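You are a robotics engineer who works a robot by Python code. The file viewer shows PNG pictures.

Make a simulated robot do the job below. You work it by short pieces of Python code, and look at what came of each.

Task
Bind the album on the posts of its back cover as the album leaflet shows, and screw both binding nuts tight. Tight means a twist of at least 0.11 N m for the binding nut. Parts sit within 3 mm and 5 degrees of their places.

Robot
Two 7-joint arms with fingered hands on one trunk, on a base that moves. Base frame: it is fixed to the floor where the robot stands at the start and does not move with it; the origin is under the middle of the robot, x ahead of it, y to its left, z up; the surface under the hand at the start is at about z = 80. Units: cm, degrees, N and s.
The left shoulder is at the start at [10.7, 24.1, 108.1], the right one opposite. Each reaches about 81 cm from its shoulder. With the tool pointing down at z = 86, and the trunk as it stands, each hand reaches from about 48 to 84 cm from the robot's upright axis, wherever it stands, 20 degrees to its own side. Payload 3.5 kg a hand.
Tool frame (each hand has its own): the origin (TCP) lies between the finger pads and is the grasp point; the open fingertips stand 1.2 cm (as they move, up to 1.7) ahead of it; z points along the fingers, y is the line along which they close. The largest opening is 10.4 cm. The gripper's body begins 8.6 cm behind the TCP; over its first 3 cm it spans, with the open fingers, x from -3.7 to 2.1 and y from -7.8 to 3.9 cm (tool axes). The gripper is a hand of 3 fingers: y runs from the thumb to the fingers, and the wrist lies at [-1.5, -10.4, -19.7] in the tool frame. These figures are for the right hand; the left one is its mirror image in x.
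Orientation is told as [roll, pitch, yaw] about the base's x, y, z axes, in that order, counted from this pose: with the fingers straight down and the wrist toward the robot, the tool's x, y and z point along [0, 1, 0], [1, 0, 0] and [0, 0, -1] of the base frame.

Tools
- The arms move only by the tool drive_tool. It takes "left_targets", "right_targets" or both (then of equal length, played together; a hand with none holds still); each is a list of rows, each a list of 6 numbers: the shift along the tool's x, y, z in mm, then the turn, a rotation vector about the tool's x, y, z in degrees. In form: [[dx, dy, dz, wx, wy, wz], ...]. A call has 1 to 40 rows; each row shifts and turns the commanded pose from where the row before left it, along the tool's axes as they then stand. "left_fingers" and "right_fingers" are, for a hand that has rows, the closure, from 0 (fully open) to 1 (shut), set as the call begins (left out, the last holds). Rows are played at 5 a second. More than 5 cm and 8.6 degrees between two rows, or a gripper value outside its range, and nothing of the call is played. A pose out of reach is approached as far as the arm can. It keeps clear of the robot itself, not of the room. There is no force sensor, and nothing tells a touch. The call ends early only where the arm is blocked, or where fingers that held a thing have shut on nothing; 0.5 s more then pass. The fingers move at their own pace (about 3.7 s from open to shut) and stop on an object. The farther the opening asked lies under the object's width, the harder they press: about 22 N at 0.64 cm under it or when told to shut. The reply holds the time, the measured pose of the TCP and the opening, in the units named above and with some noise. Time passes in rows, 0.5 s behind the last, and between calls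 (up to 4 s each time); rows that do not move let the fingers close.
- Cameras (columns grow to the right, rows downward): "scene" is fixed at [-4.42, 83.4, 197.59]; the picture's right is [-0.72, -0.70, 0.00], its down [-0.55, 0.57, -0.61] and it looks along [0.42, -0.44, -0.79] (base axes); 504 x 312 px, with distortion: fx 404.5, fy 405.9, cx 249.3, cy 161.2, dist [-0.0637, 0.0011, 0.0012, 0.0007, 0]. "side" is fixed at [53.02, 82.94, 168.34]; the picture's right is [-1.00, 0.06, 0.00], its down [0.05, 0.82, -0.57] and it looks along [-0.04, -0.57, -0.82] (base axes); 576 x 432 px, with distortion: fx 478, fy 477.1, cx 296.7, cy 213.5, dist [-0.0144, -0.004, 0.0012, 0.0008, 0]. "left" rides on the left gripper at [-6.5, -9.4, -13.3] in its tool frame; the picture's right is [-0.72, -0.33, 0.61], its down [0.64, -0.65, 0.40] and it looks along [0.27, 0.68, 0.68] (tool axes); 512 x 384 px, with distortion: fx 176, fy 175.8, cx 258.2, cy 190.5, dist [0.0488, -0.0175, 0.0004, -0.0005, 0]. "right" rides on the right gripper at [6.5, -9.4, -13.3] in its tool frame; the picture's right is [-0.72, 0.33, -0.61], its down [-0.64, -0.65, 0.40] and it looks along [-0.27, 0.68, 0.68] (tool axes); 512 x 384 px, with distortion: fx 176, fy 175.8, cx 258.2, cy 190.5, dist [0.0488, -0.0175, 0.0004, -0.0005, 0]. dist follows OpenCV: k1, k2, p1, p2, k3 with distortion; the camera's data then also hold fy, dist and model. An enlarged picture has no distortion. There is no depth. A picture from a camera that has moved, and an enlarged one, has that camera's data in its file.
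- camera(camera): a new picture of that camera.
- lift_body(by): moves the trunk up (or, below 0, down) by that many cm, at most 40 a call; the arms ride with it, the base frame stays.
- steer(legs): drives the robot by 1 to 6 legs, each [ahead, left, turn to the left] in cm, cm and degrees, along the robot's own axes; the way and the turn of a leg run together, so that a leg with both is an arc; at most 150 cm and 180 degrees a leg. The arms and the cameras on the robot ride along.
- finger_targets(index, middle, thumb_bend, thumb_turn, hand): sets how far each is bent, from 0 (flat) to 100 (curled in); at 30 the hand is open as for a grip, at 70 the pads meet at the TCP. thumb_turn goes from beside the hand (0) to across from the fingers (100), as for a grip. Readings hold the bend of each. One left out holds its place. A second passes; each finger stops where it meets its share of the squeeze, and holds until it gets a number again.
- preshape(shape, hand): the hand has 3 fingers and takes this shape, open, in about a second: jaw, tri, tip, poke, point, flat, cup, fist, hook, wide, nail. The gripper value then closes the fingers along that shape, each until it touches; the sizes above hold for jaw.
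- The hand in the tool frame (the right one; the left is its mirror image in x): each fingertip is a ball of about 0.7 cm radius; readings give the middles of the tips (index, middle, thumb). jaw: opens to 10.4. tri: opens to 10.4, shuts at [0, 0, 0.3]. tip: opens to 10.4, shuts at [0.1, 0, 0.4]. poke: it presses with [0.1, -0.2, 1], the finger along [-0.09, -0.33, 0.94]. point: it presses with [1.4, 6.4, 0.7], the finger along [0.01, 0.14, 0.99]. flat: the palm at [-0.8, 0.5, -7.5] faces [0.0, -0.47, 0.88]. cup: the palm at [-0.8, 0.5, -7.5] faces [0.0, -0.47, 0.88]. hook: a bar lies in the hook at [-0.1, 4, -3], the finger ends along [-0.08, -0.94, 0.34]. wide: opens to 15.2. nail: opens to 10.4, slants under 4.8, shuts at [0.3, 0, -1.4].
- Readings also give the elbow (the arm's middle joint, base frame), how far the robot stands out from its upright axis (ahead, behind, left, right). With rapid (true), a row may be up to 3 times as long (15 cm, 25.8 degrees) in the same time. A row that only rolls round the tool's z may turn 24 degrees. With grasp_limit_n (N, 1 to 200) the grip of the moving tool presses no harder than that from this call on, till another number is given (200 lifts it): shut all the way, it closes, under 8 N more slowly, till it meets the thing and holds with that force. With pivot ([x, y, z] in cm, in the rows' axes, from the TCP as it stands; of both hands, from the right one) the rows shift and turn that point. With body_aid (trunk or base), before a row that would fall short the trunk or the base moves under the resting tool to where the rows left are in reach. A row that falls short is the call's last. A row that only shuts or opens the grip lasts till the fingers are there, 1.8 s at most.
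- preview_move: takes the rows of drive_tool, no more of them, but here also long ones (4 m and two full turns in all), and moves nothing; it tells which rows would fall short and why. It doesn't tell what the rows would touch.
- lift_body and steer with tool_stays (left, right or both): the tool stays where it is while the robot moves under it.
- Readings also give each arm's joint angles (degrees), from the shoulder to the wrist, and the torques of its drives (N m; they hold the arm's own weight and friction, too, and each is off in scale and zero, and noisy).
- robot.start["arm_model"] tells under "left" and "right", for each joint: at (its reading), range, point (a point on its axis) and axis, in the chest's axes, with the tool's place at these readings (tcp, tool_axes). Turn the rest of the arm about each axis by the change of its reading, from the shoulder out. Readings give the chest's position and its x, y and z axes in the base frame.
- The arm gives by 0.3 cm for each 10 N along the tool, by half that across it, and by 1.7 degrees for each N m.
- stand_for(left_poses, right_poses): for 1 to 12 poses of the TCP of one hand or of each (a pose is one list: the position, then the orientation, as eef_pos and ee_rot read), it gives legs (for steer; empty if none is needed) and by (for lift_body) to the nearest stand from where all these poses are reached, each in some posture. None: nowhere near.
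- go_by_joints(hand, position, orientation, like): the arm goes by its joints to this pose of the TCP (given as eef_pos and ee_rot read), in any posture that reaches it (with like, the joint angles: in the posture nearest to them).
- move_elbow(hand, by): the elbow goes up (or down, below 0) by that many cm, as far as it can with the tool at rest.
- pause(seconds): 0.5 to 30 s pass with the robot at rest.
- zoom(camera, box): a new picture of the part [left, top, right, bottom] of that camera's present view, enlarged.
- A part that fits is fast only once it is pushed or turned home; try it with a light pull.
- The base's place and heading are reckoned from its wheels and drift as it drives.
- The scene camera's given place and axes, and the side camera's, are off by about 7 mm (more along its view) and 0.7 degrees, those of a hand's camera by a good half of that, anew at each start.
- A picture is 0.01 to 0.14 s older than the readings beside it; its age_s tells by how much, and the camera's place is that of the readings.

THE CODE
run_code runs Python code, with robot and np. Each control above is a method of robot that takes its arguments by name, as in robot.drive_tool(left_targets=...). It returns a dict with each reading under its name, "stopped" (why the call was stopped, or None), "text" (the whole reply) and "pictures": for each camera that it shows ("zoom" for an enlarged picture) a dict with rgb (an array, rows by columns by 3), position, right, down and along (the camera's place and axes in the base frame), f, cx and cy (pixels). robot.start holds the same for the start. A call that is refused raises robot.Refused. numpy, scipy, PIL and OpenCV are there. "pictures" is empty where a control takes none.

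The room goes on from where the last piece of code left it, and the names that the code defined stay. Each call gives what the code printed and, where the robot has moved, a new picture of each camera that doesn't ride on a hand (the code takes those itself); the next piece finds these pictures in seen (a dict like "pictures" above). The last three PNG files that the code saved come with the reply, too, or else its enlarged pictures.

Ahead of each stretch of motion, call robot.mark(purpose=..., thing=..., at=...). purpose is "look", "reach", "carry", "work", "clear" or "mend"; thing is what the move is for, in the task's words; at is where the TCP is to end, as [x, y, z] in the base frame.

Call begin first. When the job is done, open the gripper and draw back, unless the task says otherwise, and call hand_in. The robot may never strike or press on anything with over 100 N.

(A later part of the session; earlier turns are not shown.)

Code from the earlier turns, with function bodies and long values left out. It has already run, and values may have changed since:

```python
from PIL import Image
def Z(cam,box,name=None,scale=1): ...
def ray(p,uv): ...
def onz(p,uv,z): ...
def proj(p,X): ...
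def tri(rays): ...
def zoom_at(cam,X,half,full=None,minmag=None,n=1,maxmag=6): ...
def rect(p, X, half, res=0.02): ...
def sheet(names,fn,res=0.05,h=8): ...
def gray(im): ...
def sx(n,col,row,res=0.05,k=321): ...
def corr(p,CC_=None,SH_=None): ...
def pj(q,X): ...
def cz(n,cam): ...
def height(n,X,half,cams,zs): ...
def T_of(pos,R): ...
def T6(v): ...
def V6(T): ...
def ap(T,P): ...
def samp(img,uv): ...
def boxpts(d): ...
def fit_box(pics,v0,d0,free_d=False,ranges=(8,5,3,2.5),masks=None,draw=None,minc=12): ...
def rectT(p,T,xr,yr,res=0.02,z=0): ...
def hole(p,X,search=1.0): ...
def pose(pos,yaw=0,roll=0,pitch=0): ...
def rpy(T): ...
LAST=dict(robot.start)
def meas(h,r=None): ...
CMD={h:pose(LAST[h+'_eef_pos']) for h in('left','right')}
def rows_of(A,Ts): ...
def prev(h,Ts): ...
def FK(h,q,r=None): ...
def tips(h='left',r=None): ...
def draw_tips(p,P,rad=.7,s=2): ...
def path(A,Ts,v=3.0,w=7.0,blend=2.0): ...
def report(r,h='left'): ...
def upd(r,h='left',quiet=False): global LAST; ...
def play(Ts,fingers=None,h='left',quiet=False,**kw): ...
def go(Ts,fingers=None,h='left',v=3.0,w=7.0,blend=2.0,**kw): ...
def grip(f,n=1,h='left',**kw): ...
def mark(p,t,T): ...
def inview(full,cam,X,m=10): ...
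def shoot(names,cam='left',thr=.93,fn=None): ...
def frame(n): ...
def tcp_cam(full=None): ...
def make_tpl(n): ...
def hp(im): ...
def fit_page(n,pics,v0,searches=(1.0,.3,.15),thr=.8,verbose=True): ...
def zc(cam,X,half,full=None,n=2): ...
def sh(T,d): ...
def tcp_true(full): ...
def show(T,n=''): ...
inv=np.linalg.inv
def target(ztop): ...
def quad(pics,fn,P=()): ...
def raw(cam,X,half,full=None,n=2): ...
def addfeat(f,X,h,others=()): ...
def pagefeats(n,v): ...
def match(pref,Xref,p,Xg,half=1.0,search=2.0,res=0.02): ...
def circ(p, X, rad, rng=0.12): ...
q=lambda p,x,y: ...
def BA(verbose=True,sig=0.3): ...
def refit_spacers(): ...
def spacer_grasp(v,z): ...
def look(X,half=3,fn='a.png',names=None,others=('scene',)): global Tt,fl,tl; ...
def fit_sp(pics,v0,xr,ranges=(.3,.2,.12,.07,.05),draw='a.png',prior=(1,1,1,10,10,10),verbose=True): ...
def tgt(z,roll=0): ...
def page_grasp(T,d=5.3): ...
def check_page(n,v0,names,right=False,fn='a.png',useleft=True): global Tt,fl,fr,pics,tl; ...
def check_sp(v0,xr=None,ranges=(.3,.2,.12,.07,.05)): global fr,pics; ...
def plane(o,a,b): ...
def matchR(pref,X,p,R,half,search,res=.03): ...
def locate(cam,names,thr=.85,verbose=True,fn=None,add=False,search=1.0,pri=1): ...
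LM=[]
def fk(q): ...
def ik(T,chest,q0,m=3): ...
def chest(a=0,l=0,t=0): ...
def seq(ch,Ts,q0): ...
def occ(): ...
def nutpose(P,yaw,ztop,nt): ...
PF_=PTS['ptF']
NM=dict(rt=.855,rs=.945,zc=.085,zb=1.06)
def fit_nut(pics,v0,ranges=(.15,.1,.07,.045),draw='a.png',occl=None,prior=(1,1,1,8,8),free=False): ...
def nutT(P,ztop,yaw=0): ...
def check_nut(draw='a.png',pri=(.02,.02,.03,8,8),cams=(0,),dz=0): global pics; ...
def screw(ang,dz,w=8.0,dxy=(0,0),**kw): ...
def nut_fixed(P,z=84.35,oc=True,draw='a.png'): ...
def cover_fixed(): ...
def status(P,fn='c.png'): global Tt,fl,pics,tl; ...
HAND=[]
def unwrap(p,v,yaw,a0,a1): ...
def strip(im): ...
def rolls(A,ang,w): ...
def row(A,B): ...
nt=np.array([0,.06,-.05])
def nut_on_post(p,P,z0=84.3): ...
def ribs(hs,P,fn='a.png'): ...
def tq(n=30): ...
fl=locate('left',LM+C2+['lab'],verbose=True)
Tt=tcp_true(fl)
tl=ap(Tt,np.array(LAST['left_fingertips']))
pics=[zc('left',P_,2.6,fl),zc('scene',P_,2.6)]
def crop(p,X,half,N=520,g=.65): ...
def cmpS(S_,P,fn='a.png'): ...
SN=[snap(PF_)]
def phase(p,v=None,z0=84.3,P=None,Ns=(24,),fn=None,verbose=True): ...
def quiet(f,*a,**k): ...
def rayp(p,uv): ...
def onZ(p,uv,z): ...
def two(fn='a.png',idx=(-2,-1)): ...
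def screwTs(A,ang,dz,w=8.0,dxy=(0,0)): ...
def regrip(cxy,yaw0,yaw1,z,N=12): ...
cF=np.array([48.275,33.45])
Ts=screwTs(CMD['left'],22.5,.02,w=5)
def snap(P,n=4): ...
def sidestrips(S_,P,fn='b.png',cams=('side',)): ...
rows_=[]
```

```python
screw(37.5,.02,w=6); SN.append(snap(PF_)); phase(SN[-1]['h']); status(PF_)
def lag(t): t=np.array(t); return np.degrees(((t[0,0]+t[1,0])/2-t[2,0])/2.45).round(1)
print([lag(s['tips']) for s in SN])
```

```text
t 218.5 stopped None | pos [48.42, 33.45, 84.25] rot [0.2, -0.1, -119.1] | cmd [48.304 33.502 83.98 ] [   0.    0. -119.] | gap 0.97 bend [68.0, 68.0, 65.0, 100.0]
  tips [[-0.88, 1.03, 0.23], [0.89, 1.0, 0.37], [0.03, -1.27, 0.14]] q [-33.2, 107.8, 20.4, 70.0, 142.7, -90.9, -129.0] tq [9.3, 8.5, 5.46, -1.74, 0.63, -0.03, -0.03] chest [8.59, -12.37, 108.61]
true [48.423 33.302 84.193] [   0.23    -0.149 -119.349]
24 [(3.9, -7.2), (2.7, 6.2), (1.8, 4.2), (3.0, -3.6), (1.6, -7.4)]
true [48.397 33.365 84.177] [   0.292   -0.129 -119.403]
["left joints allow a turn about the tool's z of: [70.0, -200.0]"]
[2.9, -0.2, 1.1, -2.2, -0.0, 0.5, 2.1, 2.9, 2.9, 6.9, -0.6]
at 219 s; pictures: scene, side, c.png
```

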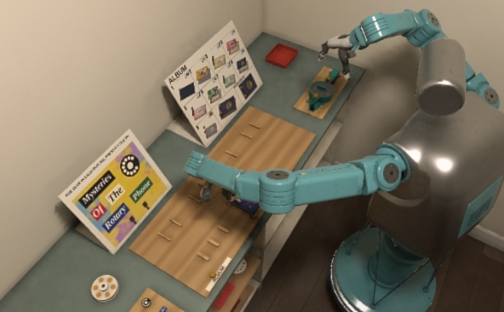

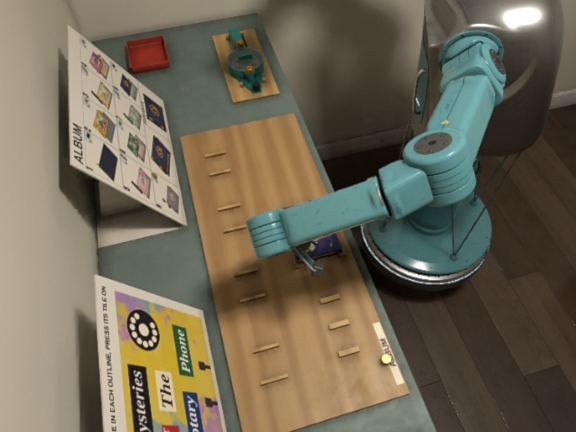

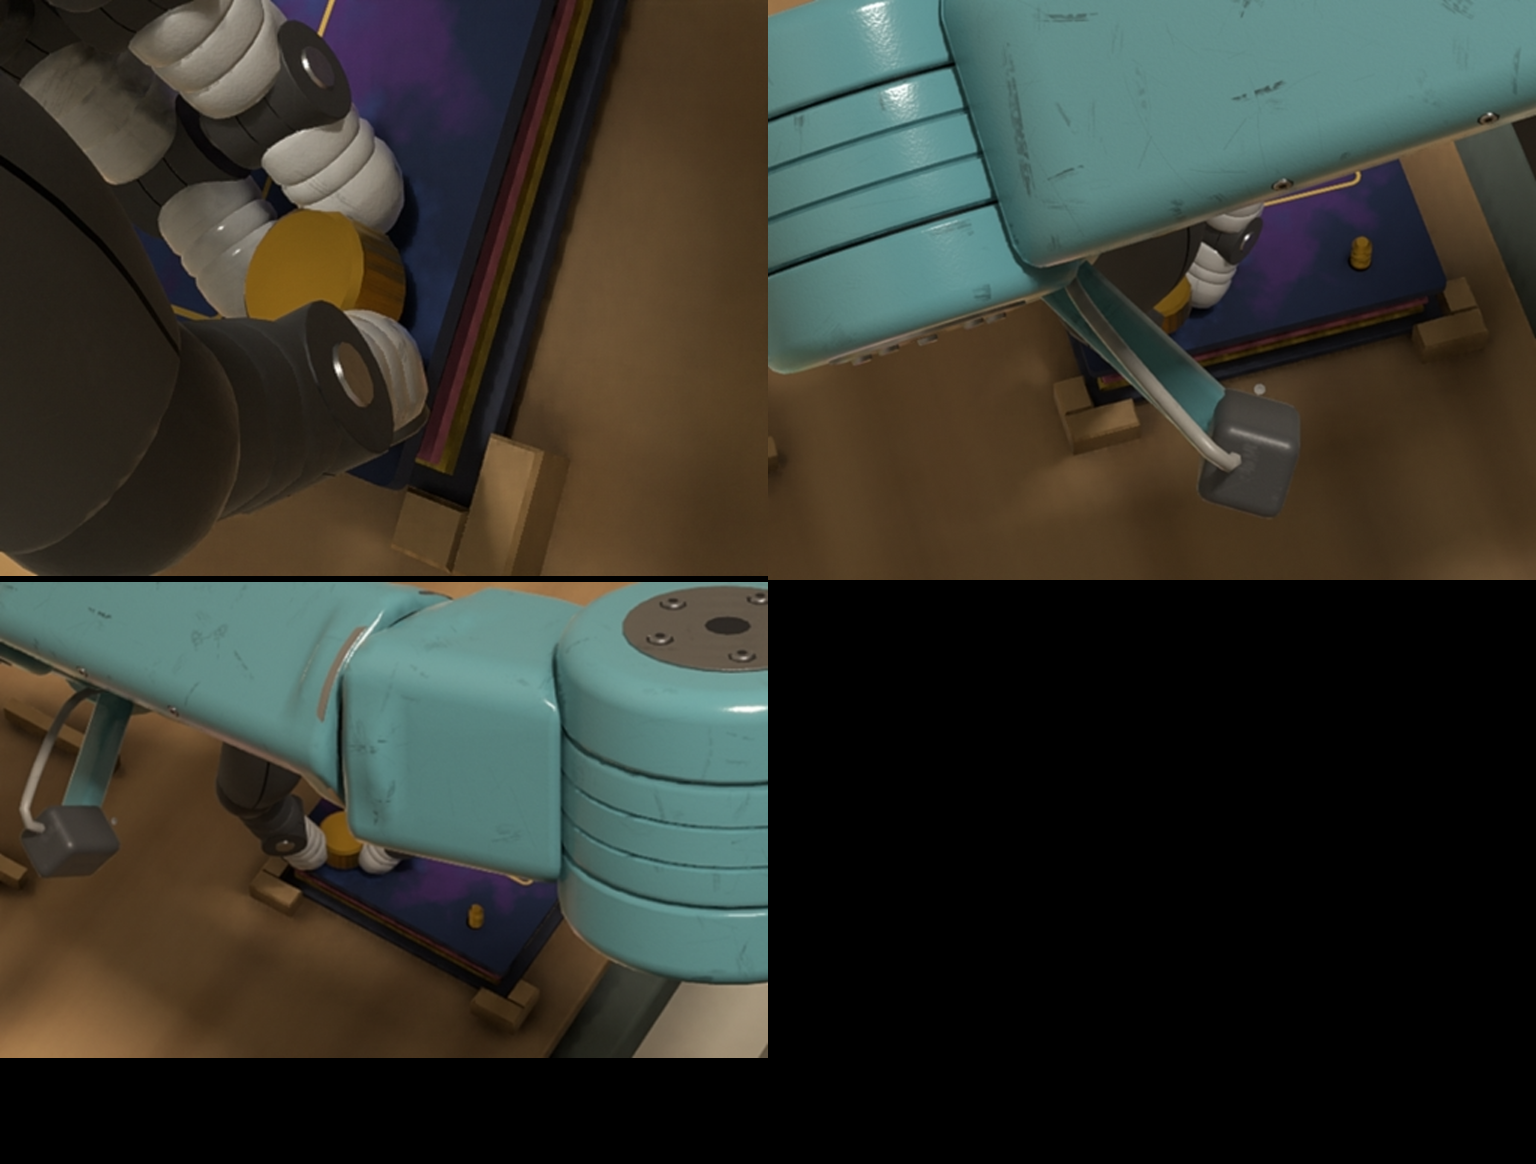

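```python
screw(52.5,.12,w=7); SN.append(snap(PF_)); phase(SN[-1]['h']); status(PF_); print(lag(LAST['left_fingertips'])); cmpS([SN[4],SN[-1]],PF_)
```

```text
t 220.9 stopped None | pos [48.36, 33.45, 84.12] rot [0.0, -0.1, -171.6] | cmd [48.334 33.459 83.86 ] [   0.     0.  -171.5] | gap 0.89 bend [67.0, 68.0, 65.0, 100.0]
  tips [[-0.88, 0.98, 0.35], [0.82, 1.0, 0.41], [-0.05, -1.3, 0.21]] q [-41.5, 119.2, 24.7, 73.5, 126.9, -99.8, -166.5] tq [10.79, 6.0, 4.39, -2.42, 0.22, -0.36, 0.03] chest [8.6, -12.37, 108.6]
true [48.415 33.244 84.186] [   0.162   -0.246 -171.634]
24 [(2.4, 7.1), (2.4, 6.6), (1.3, 0.4), (2.9, -2.6), (0.6, -6.3)]
true [48.415 33.244 84.186] [   0.162   -0.246 -171.634]
["left joints allow a turn about the tool's z of: [10.0, -260.0]"]
0.5
at 221 s; pictures: scene, side, c.png, a.png
```

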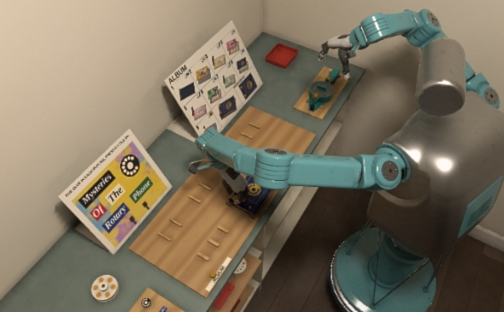

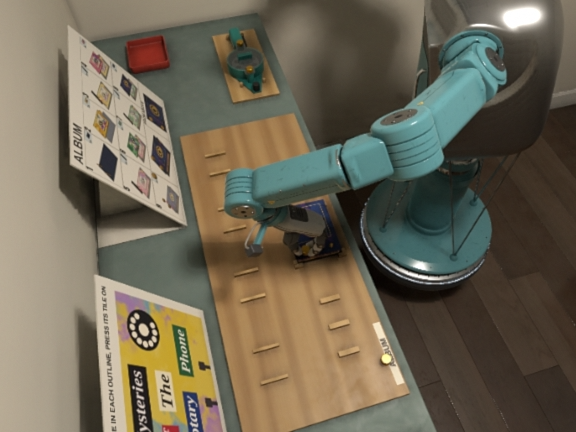

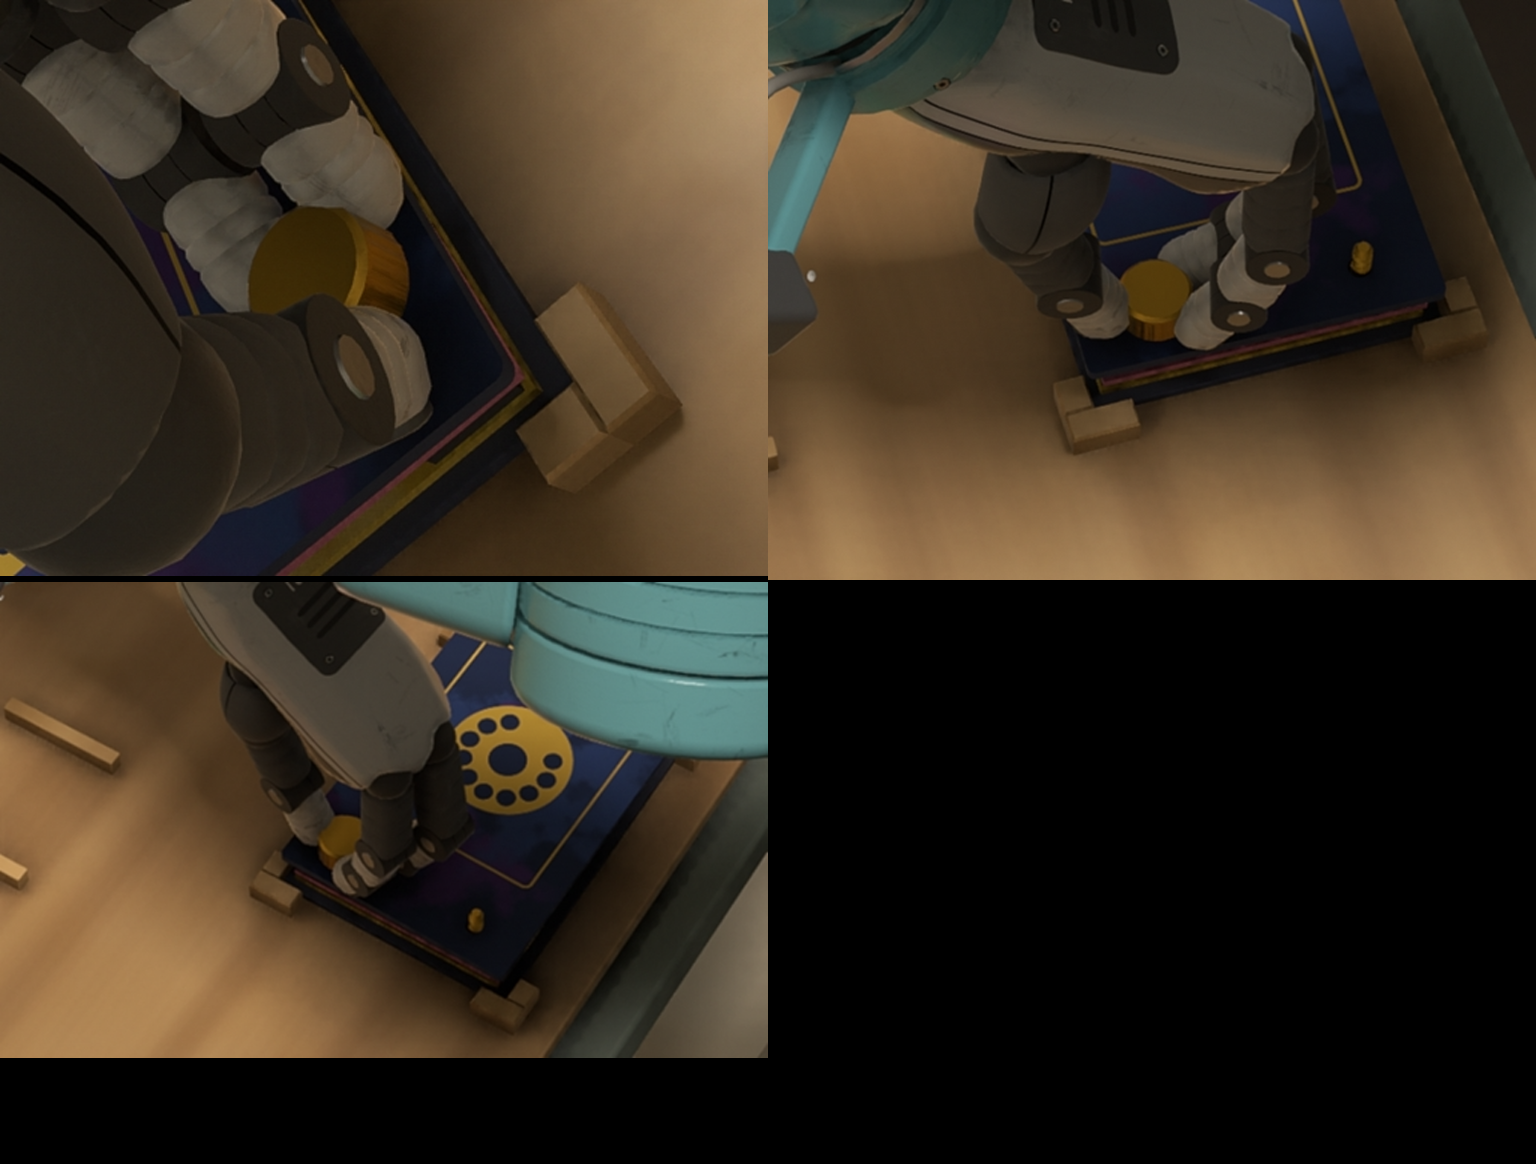

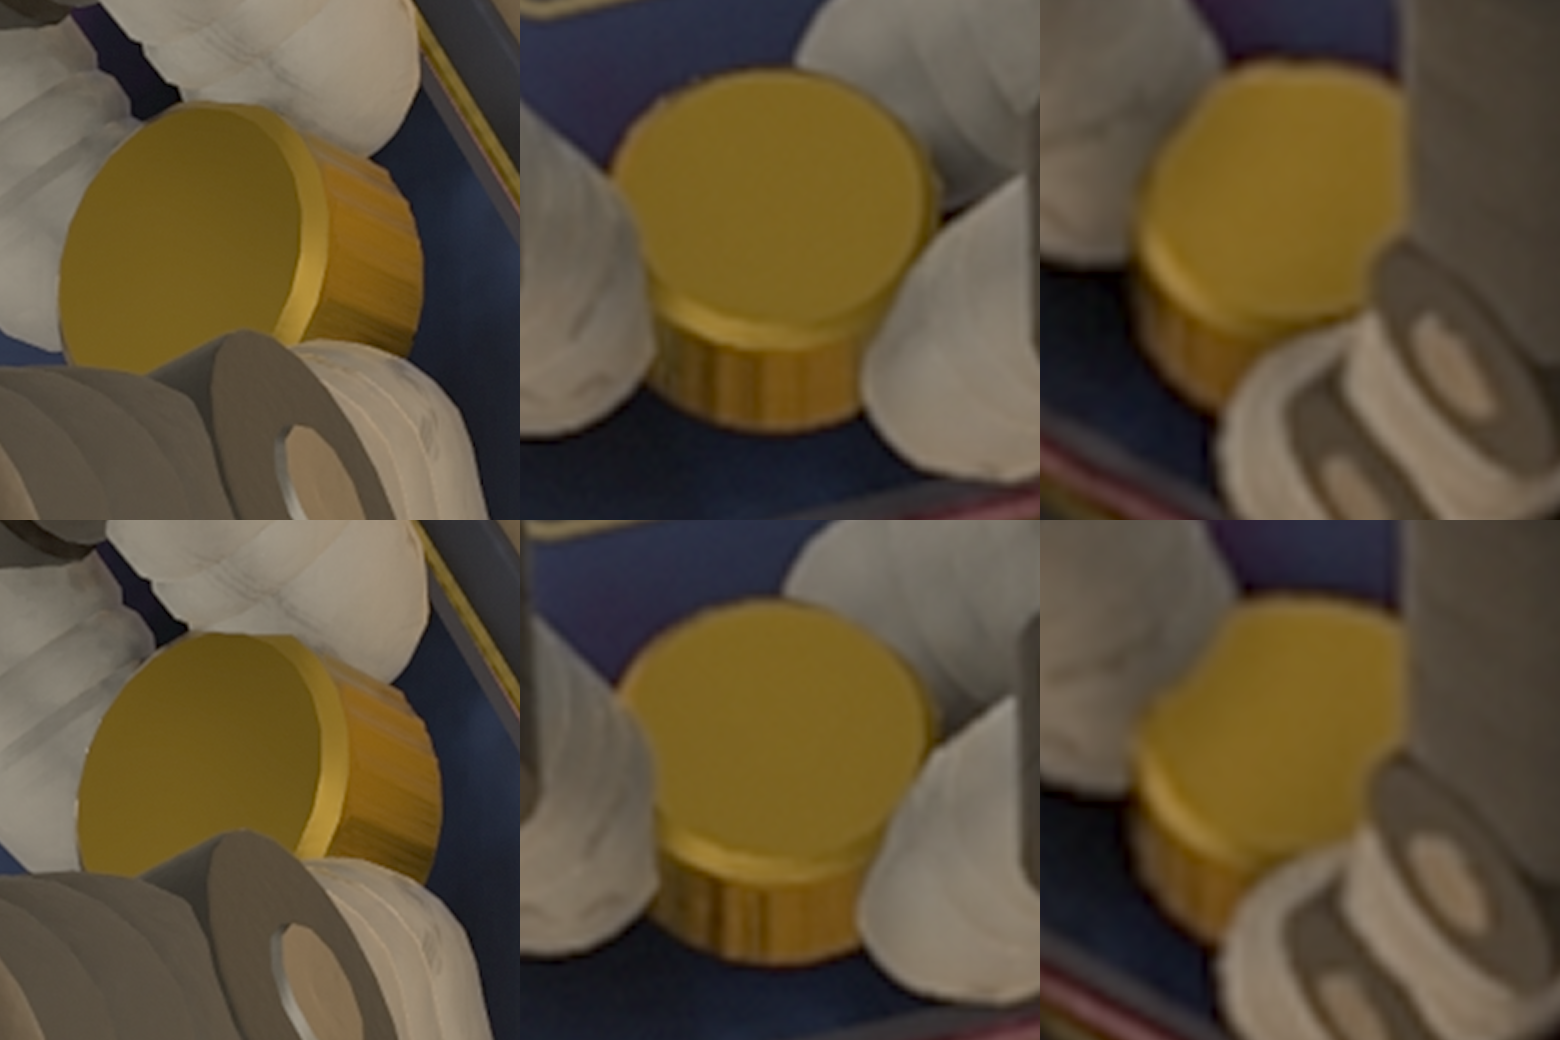

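```python
def regrip(cxy,yaw0,yaw1,z,N=12,sink=0.):
    A0=nutpose(cxy,yaw0,z+.05+.1,nt); A1=nutpose(cxy,yaw1,z+.05,nt); A0[:2,3]=A1[:2,3]
    mark('reach','binding nut',A1); B=sh(CMD['left'],[0,0,max(0,z-.04-CMD['left'][2,3])])
    play([B]*3+[A0]+rolls(A0,yaw0-yaw1,16),0.68)
    mark('work','binding nut',A1)
    play([A1]*5+[sh(A1,[0,0,-sink])],1,grasp_limit_n=N)
regrip(cF,-171.5,100,84.05,22,.08)
SN.append(snap(PF_)); phase(SN[-1]['h'])
screw(82.5,.05); SN.append(snap(PF_)); phase(SN[-1]['h']); cmpS([SN[1],SN[-1]],PF_); status(PF_); print([lag(s['tips']) for s in SN[-2:]])
```

```text
t 226.0 stopped None | pos [48.49, 33.36, 84.23] rot [-0.1, 0.2, 100.1] | cmd [48.285 33.391 84.15 ] [  0.   0. 100.] | gap 3.45 bend [57.0, 57.0, 56.0, 100.0]
  tips [[-0.91, 2.34, 0.36], [0.72, 2.38, 0.37], [0.01, -2.38, 0.32]] q [-21.1, 108.2, 17.0, 114.4, 73.9, -96.2, 144.8] tq [7.48, 8.19, 5.5, -1.64, -0.26, -0.52, -0.01] chest [8.61, -12.39, 108.6]
t 228.7 stopped None | pos [48.38, 33.34, 84.17] rot [0.0, 0.1, 99.8] | cmd [48.285 33.391 83.97 ] [  0.   0. 100.] | gap 1.0 bend [67.0, 67.0, 65.0, 100.0]
  tips [[-0.97, 0.96, 0.41], [0.81, 1.16, 0.27], [-0.01, -1.33, 0.37]] q [-21.3, 108.1, 16.9, 114.4, 73.7, -96.0, 144.7] tq [8.68, 8.31, 5.5, -1.03, -0.56, -0.19, 0.04] chest [8.6, -12.37, 108.61]
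true [48.308 33.272 84.243] [ 0.014 -0.068 99.821]
24 [(3.0, 5.6), (2.7, 5.6), (2.1, 3.1), (3.5, -3.8), (1.1, 6.0)]
t 231.6 stopped None | pos [48.24, 33.41, 84.12] rot [-0.1, -0.4, 17.3] | cmd [48.218 33.432 83.92 ] [ 0.   0.  17.5] | gap 0.95 bend [69.0, 67.0, 65.0, 100.0]
  tips [[-0.91, 0.98, 0.44], [0.89, 1.15, 0.28], [-0.07, -1.33, 0.24]] q [-23.4, 57.0, 48.5, 126.3, 50.0, -79.1, 35.8] tq [1.63, 8.27, 6.09, 1.18, -0.35, 0.54, -0.1] chest [8.6, -12.38, 108.61]
true [48.266 33.366 84.184] [-0.067 -0.373 17.254]
24 [(2.1, 3.2), (3.2, -1.5), (1.1, -2.1), (4.1, 5.9), (0.5, 3.0)]
true [48.328 33.282 84.316] [ 4.71   1.368 19.16 ]
["left joints allow a turn about the tool's z of: [200.0, -60.0]"]
[-1.6, 1.4]
at 232 s; pictures: scene, side, a.png, c.png
```

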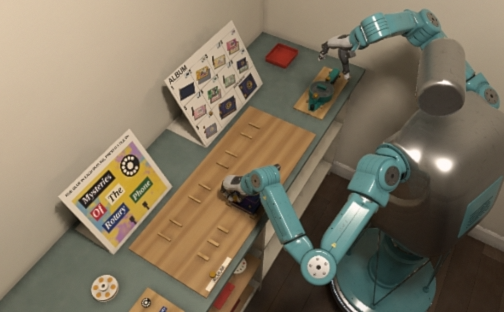

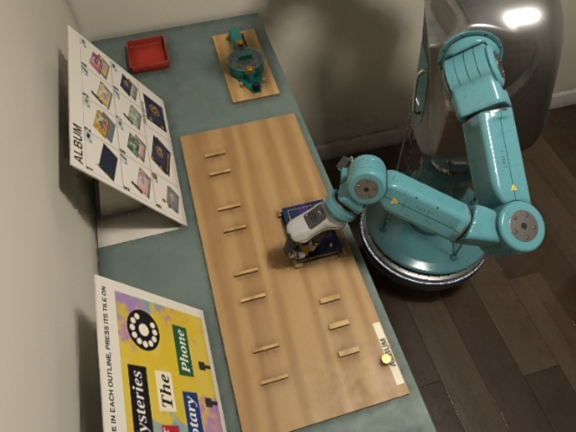

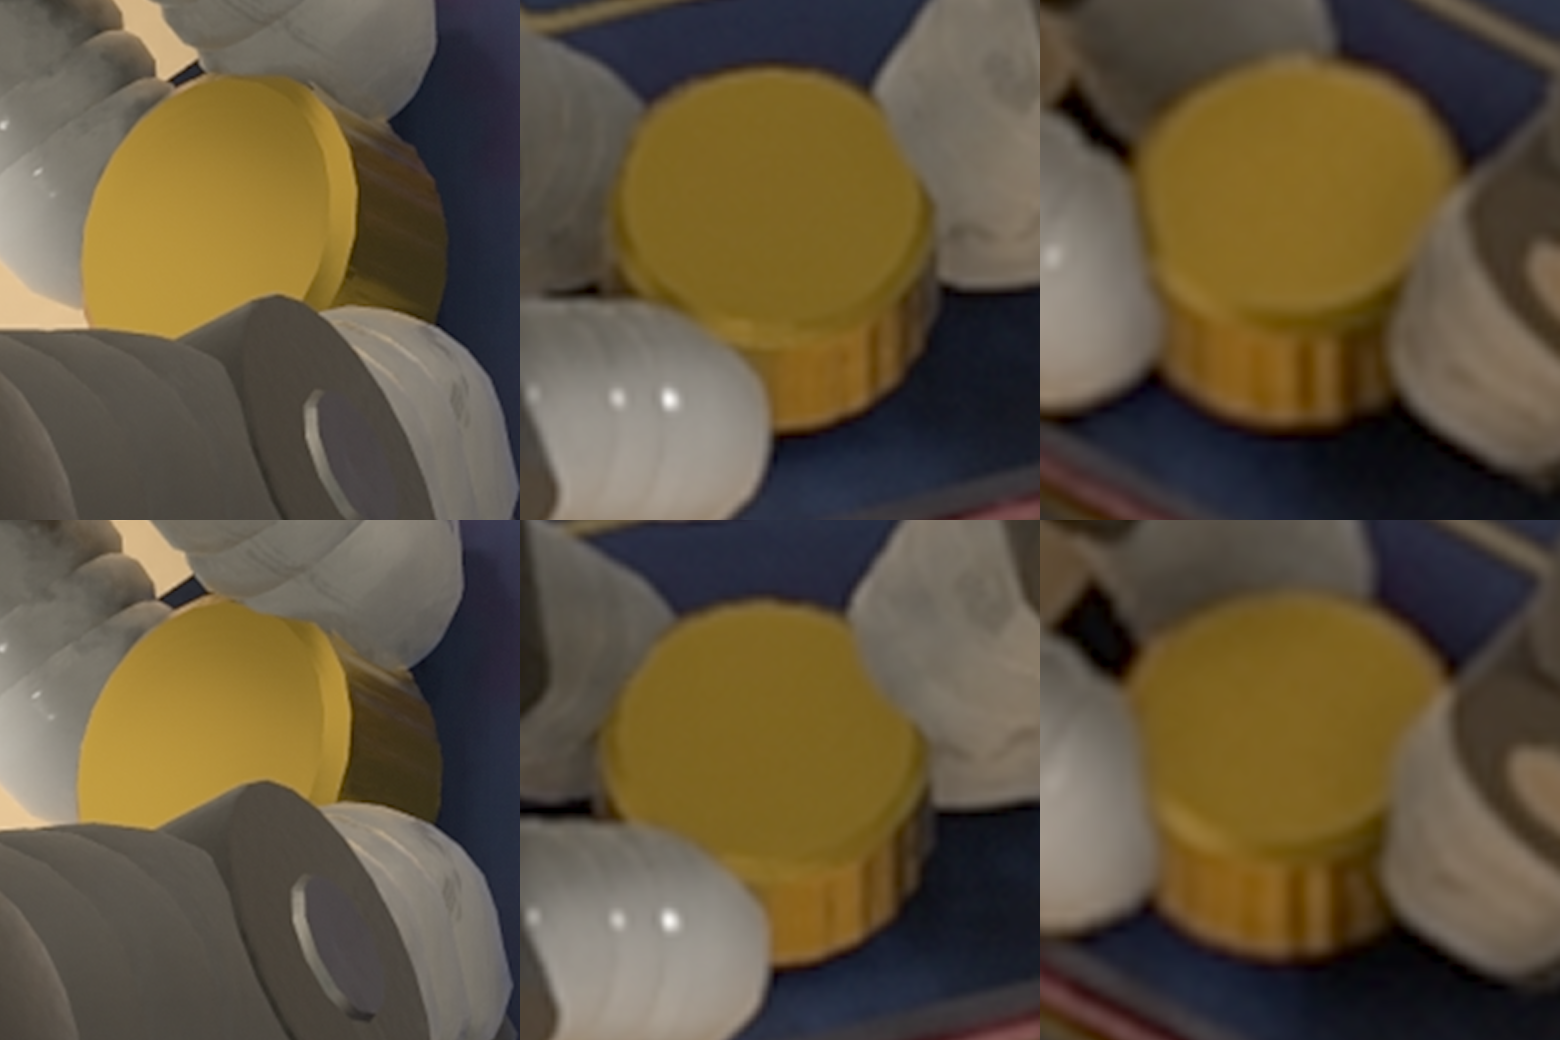

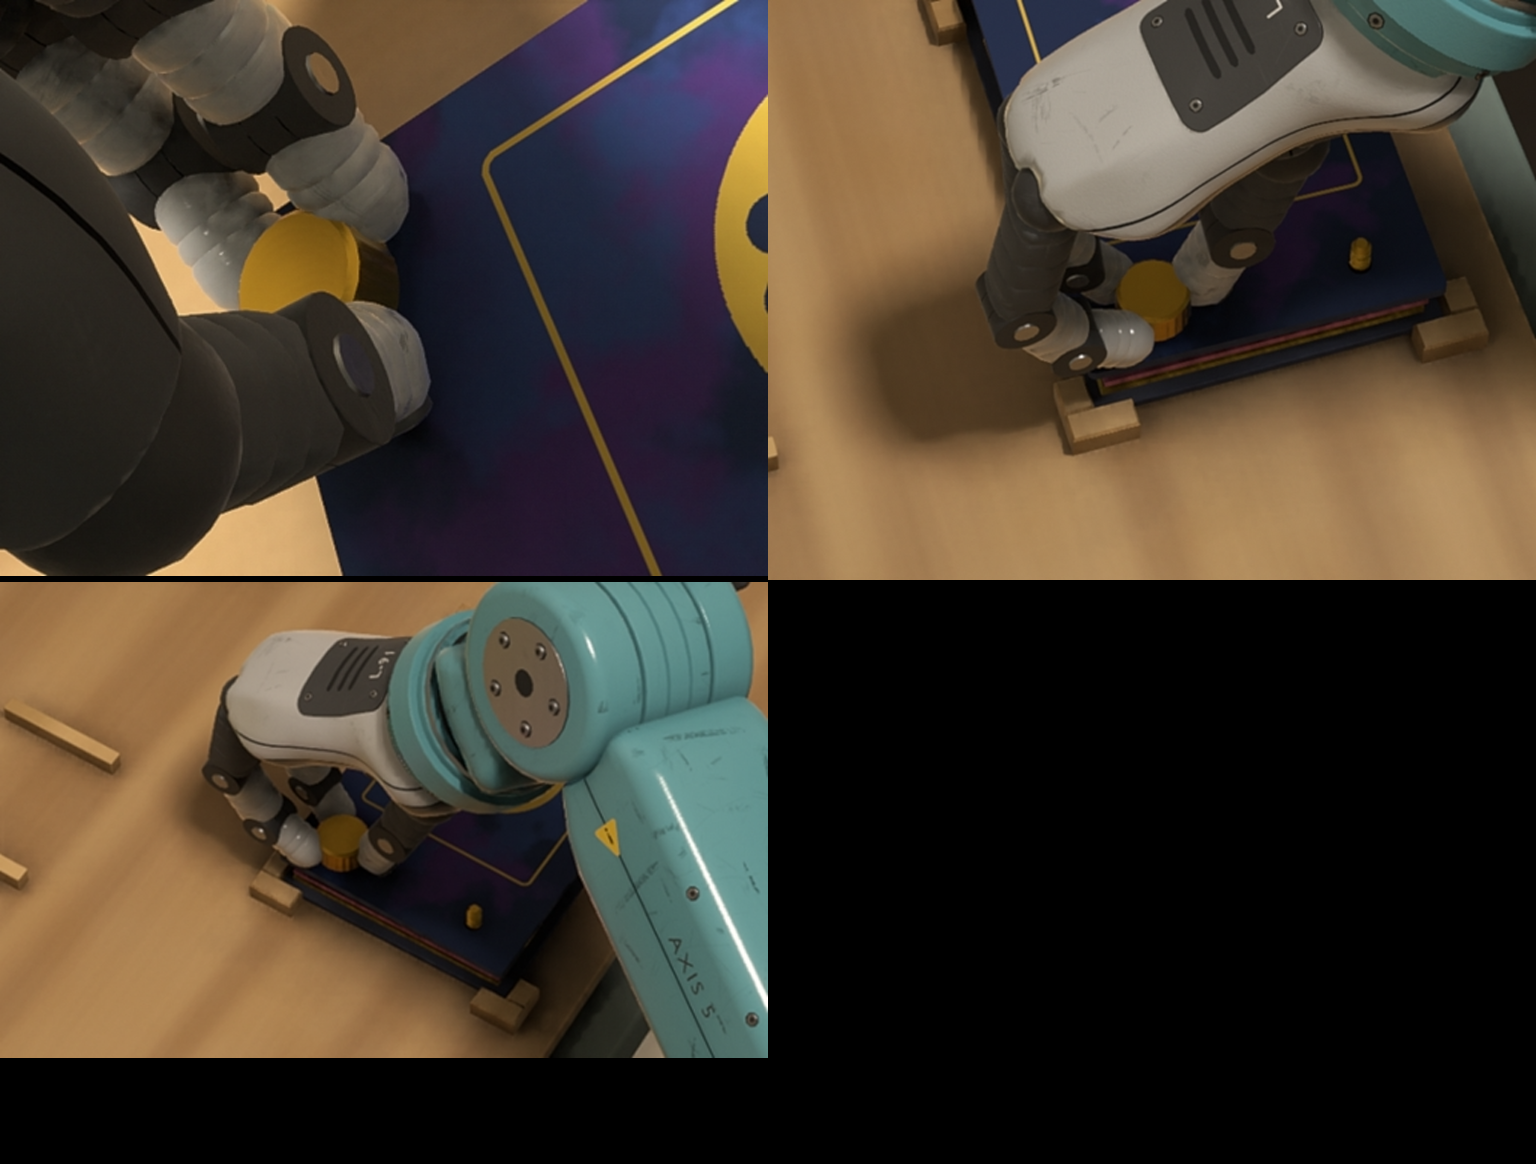

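```python
def phase2(p,P=None,z0=84.25,plot=None):
    P=PF_ if P is None else P
    v=quiet(fit_nut,[p],[P[0],P[1],z0,0,0],ranges=(.25,.15,.1,.07,.045),prior=(.3,.3,.003,.3,.3),draw=None)
    T=T6([*v,0]); m0=np.array(list(NM.values())); im=p['rgb'].astype(float)
    o=ap(inv(T),p['position']); ac=np.degrees(np.arctan2(o[1],o[0])); phs=np.arange(0,15,.25); tot=np.zeros(len(phs)); each=[]
    for nm,r_,z,rng,kind in(('outer',m0[1],m0[2],(2,60),2),('inner',m0[0],0,(2,60),1),('back',m0[1],m0[2],(130,215),0),('bottom',m0[1],m0[3],(22,72),0)):
        As=np.arange(*rng,.5); rr=[]; s=np.arange(-.06,.061,.004); ok=[]
        for a in np.radians(As+ac):
            X=np.stack([(r_+s)*np.cos(a),(r_+s)*np.sin(a),-z+0*s],-1); pr_=samp(im,pj(p,ap(T,X)))
            lum=100*(pr_[:,0]-pr_[:,2])/(pr_[:,0]+pr_[:,2]+20) if kind==0 else pr_[:,0]+pr_[:,1]
            g=abs(lum[:-6]-lum[6:]); w=np.clip(g-.5*g.max(),0,None); rr.append(w@s[3:-3]/(w.sum()+1e-9))
            br=pr_[:,2]<.5*pr_[:,0]; ok.append((br.all() or (kind==2 and br[:10].all()) if kind else br[0] or nm=='bottom') and g.max()>3)
        ok=np.array(ok); rr=np.array(rr)[ok]; A_=As[ok]
        if ok.sum()<40: each.append(None); continue
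        u=(A_-A_.mean())/30; B=np.stack([u**k for k in range(3)],1); cs=[]
        for ph in phs:
            d=np.radians((A_+ac-ph)%15-7.5); y=rr-r_*(np.cos(np.radians(7.5))/np.cos(d)-1); w=np.ones(len(y))
            for it in range(4):
                e=y-B@np.linalg.lstsq(B*w[:,None],y*w,rcond=None)[0]; w=1/np.sqrt(1+(e/.003)**2)
            cs.append(np.log1p((e/.003)**2).sum())
        cs=np.array(cs); each.append((float(phs[cs.argmin()]),int(cs.max()-cs.min())))
        if nm!='bottom': tot+=cs
    return float(phs[tot.argmin()]),each
def phs_(S_,P=None):
    for s in S_:
        w,e=phase2(s['h'],P); y=rpy(s['T'])[2]; print(round(y,1),'world',w,'hand',round((w-y)%15,1),'lag',lag(s['tips']),[None if x is None else (round(float((x[0]-y)%15),1),x[1]) for x in e])
phs_(SN)
```

```text
99.9 world 2.0 hand 7.1 lag 2.9 [(7.4, 108), (7.1, 87), (4.6, 74), (9.1, 58)]
17.5 world 11.75 hand 9.3 lag -0.2 [(9.3, 111), (9.5, 71), (6.3, 37), (10.0, 20)]
-5.0 world 5.0 hand 10.0 lag 1.1 [(10.0, 108), (10.0, 56), (8.5, 16), (11.0, 45)]
-74.0 world 9.75 hand 8.7 lag -2.2 [(10.2, 39), (8.7, 73), (8.2, 82), (11.0, 17)]
-171.5 world 3.75 hand 10.2 lag -0.0 [(10.2, 90), (10.2, 93), (9.7, 68), (0.2, 47)]
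100.6 world 5.25 hand 9.7 lag 0.5 [(9.9, 110), (9.9, 98), (8.2, 39), (0.2, 60)]
18.5 world 3.25 hand 14.8 lag 2.1 [(14.8, 105), (0.0, 73), (12.3, 43), (13.8, 25)]
-4.7 world 7.0 hand 11.7 lag 2.9 [(12.2, 101), (11.9, 70), (9.9, 77), (12.4, 51)]
-13.9 world 13.0 hand 11.9 lag 2.9 [(11.9, 97), (12.1, 71), (9.6, 43), (11.6, 23)]
-81.5 world 11.25 hand 2.8 lag 6.9 [(3.5, 101), (2.8, 56), (1.3, 59), (10.0, 30)]
-119.3 world 13.25 hand 12.6 lag -0.6 [(12.8, 106), (13.3, 29), (10.6, 53), (0.3, 36)]
-171.6 world 6.0 hand 12.6 lag 0.5 [(12.9, 83), (12.4, 86), (10.6, 40), (1.4, 42)]
99.8 world 6.25 hand 11.4 lag -1.6 [(11.4, 109), (11.4, 96), (10.9, 61), (13.4, 48)]
17.3 world 10.25 hand 8.0 lag 1.4 [(8.0, 95), (8.7, 51), (5.7, 55), (8.5, 26)]
at 232 s; pictures: none, as the robot has not moved
```

```python
screw(37.5,.02); SN.append(snap(PF_)); phs_(SN[-2:]); cmpS(SN[-2:],PF_)
```

```text
t 233.1 stopped None | pos [48.29, 33.36, 84.12] rot [-0.4, -0.3, -20.2] | cmd [48.219 33.471 83.9  ] [  0.   0. -20.] | gap 0.96 bend [69.0, 67.0, 65.0, 100.0]
  tips [[-0.91, 0.98, 0.44], [0.89, 1.15, 0.28], [-0.01, -1.23, 0.27]] q [-25.7, 58.7, 54.0, 112.4, 80.5, -71.0, -14.3] tq [3.92, 10.11, 7.32, 0.78, -0.29, 1.14, -0.08] chest [8.62, -12.39, 108.55]
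true [48.297 33.424 84.209] [ -0.425  -0.287 -20.341]
17.3 world 10.25 hand 8.0 lag 1.4 [(8.0, 95), (8.7, 51), (5.7, 55), (8.5, 26)]
-20.3 world 2.5 hand 7.8 lag -0.0 [(8.1, 103), (8.1, 57), (5.6, 46), (6.8, 12)]
at 233 s; pictures: scene, side, a.png
```

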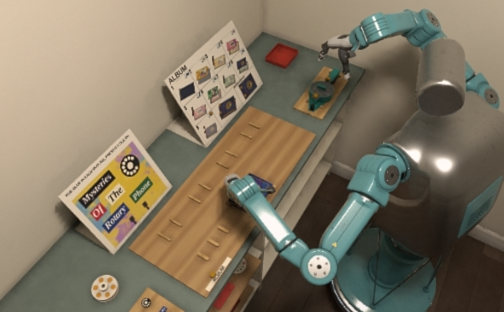

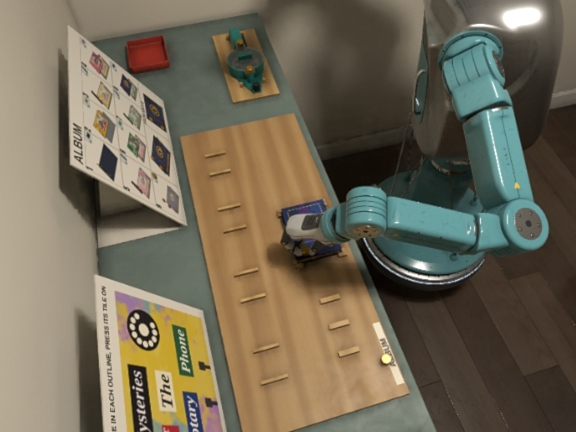

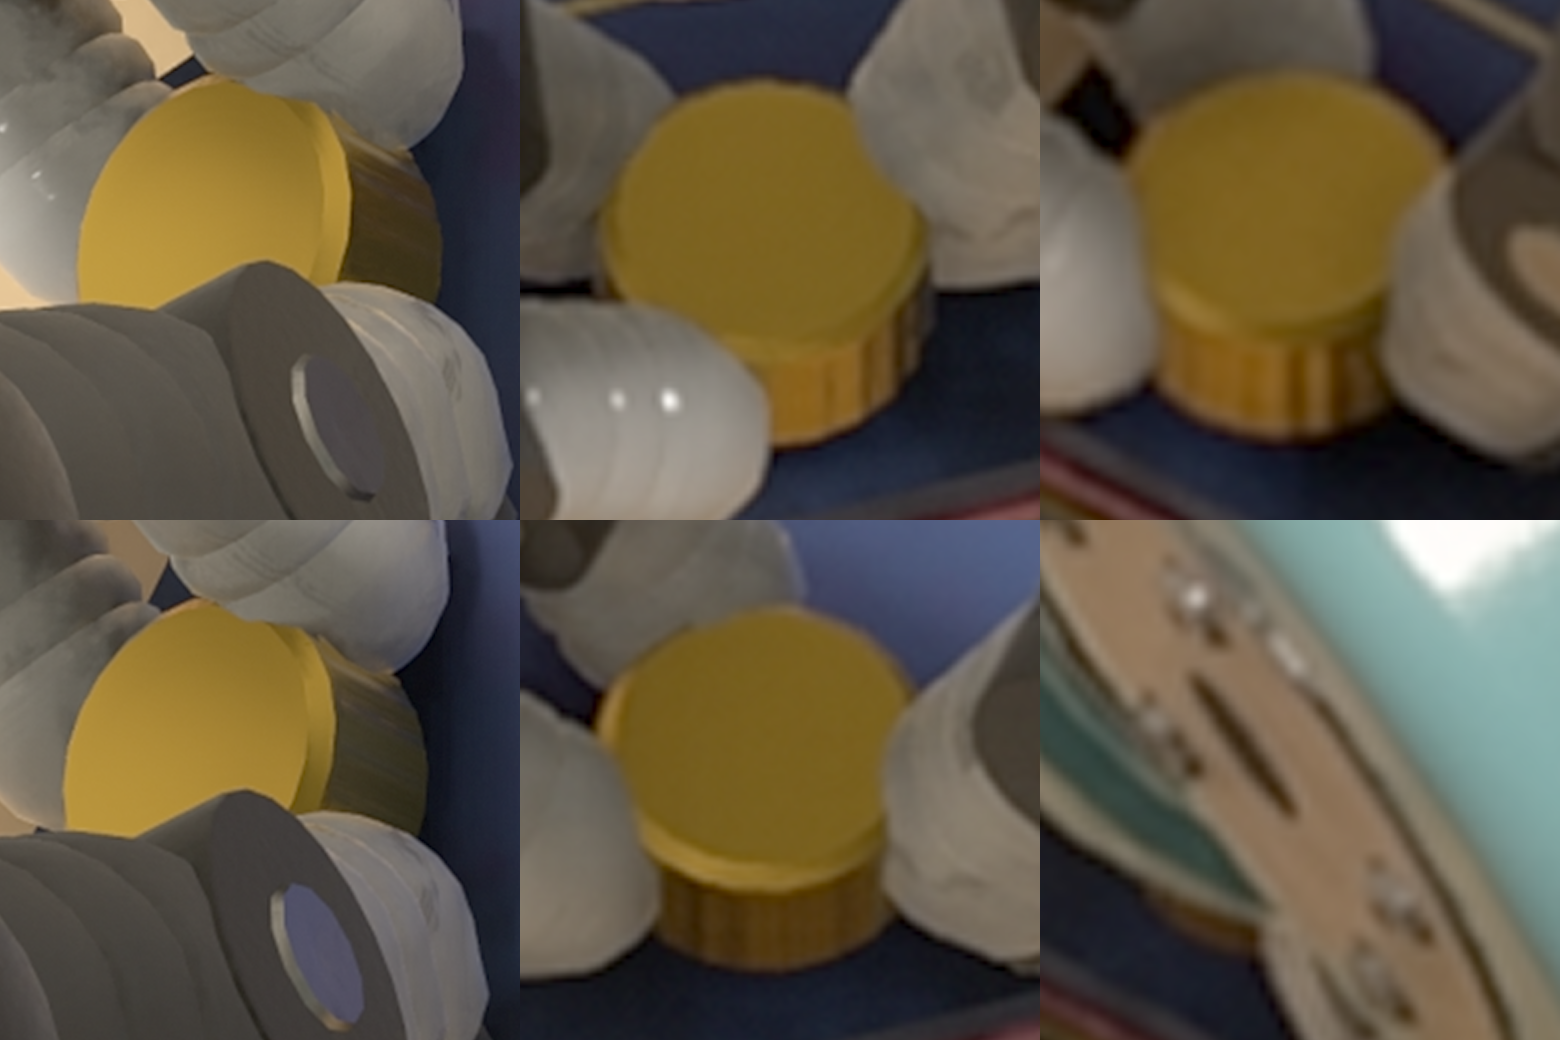

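```python
def status(P,fn='c.png'):
    global fl,Tt,tl,pics
    fl=locate('left',LM+['lab'],verbose=False); Tt=tcp_true(fl); tl=ap(Tt,np.array(LAST['left_fingertips']))
    h=Z('left',[222,190,322,265]); h['cam']='left'; h['shot']=fl['shot']; HAND.append(h)
    pics=[corr(h),zc('side',P,2.6),zc('scene',P,2.6)]; quad(pics,fn)
    print([l for l in LAST['text'].split('\n') if 'allow' in l],len(HAND)-1)
screw(52.5,.02); SN.append(snap(PF_)); phs_(SN[-2:]); status(PF_)
def shadows(idx,P,fn='b.png'):
    rows_=[]
    for i in idx:
        p=corr(HAND[i]); PP=P if i<0 or i>=I2 else PF_; v=quiet(fit_nut,[p],[PP[0],PP[1],84.25,0,0],ranges=(.25,.15,.1,.07,.045),prior=(.3,.3,.003,5,5),draw=None)
        rows_.append(crop(p,ap(T6([*v,0]),[-.9,-.1,-1.03]),.9,384,.45)[:,40:300])
    Image.fromarray(np.hstack(rows_)).save(fn)
I2=999
shadows((1,7,10,14,-1),PF_)
```

```text
t 235.0 stopped None | pos [48.31, 33.41, 84.17] rot [0.2, -0.8, -72.4] | cmd [48.257 33.507 83.88 ] [  0.    0.  -72.5] | gap 0.95 bend [70.0, 67.0, 64.0, 100.0]
  tips [[-0.92, 0.83, 0.3], [0.89, 1.15, 0.28], [-0.01, -1.23, 0.27]] q [-16.6, 75.9, 37.1, 86.5, 113.9, -84.4, -74.9] tq [5.88, 12.28, 6.81, 0.24, 0.59, 0.63, -0.14] chest [8.58, -12.37, 108.64]
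true [48.29  33.423 84.245] [  0.129  -0.8   -72.55 ]
-20.3 world 2.5 hand 7.8 lag -0.0 [(8.1, 103), (8.1, 57), (5.6, 46), (6.8, 12)]
-72.5 world 8.0 hand 5.5 lag -0.1 [(6.0, 64), (4.8, 30), (5.5, 67), (14.3, 31)]
["left joints allow a turn about the tool's z of: [110.0, -220.0]"] 18
at 235 s; pictures: scene, side, c.png, b.png
```

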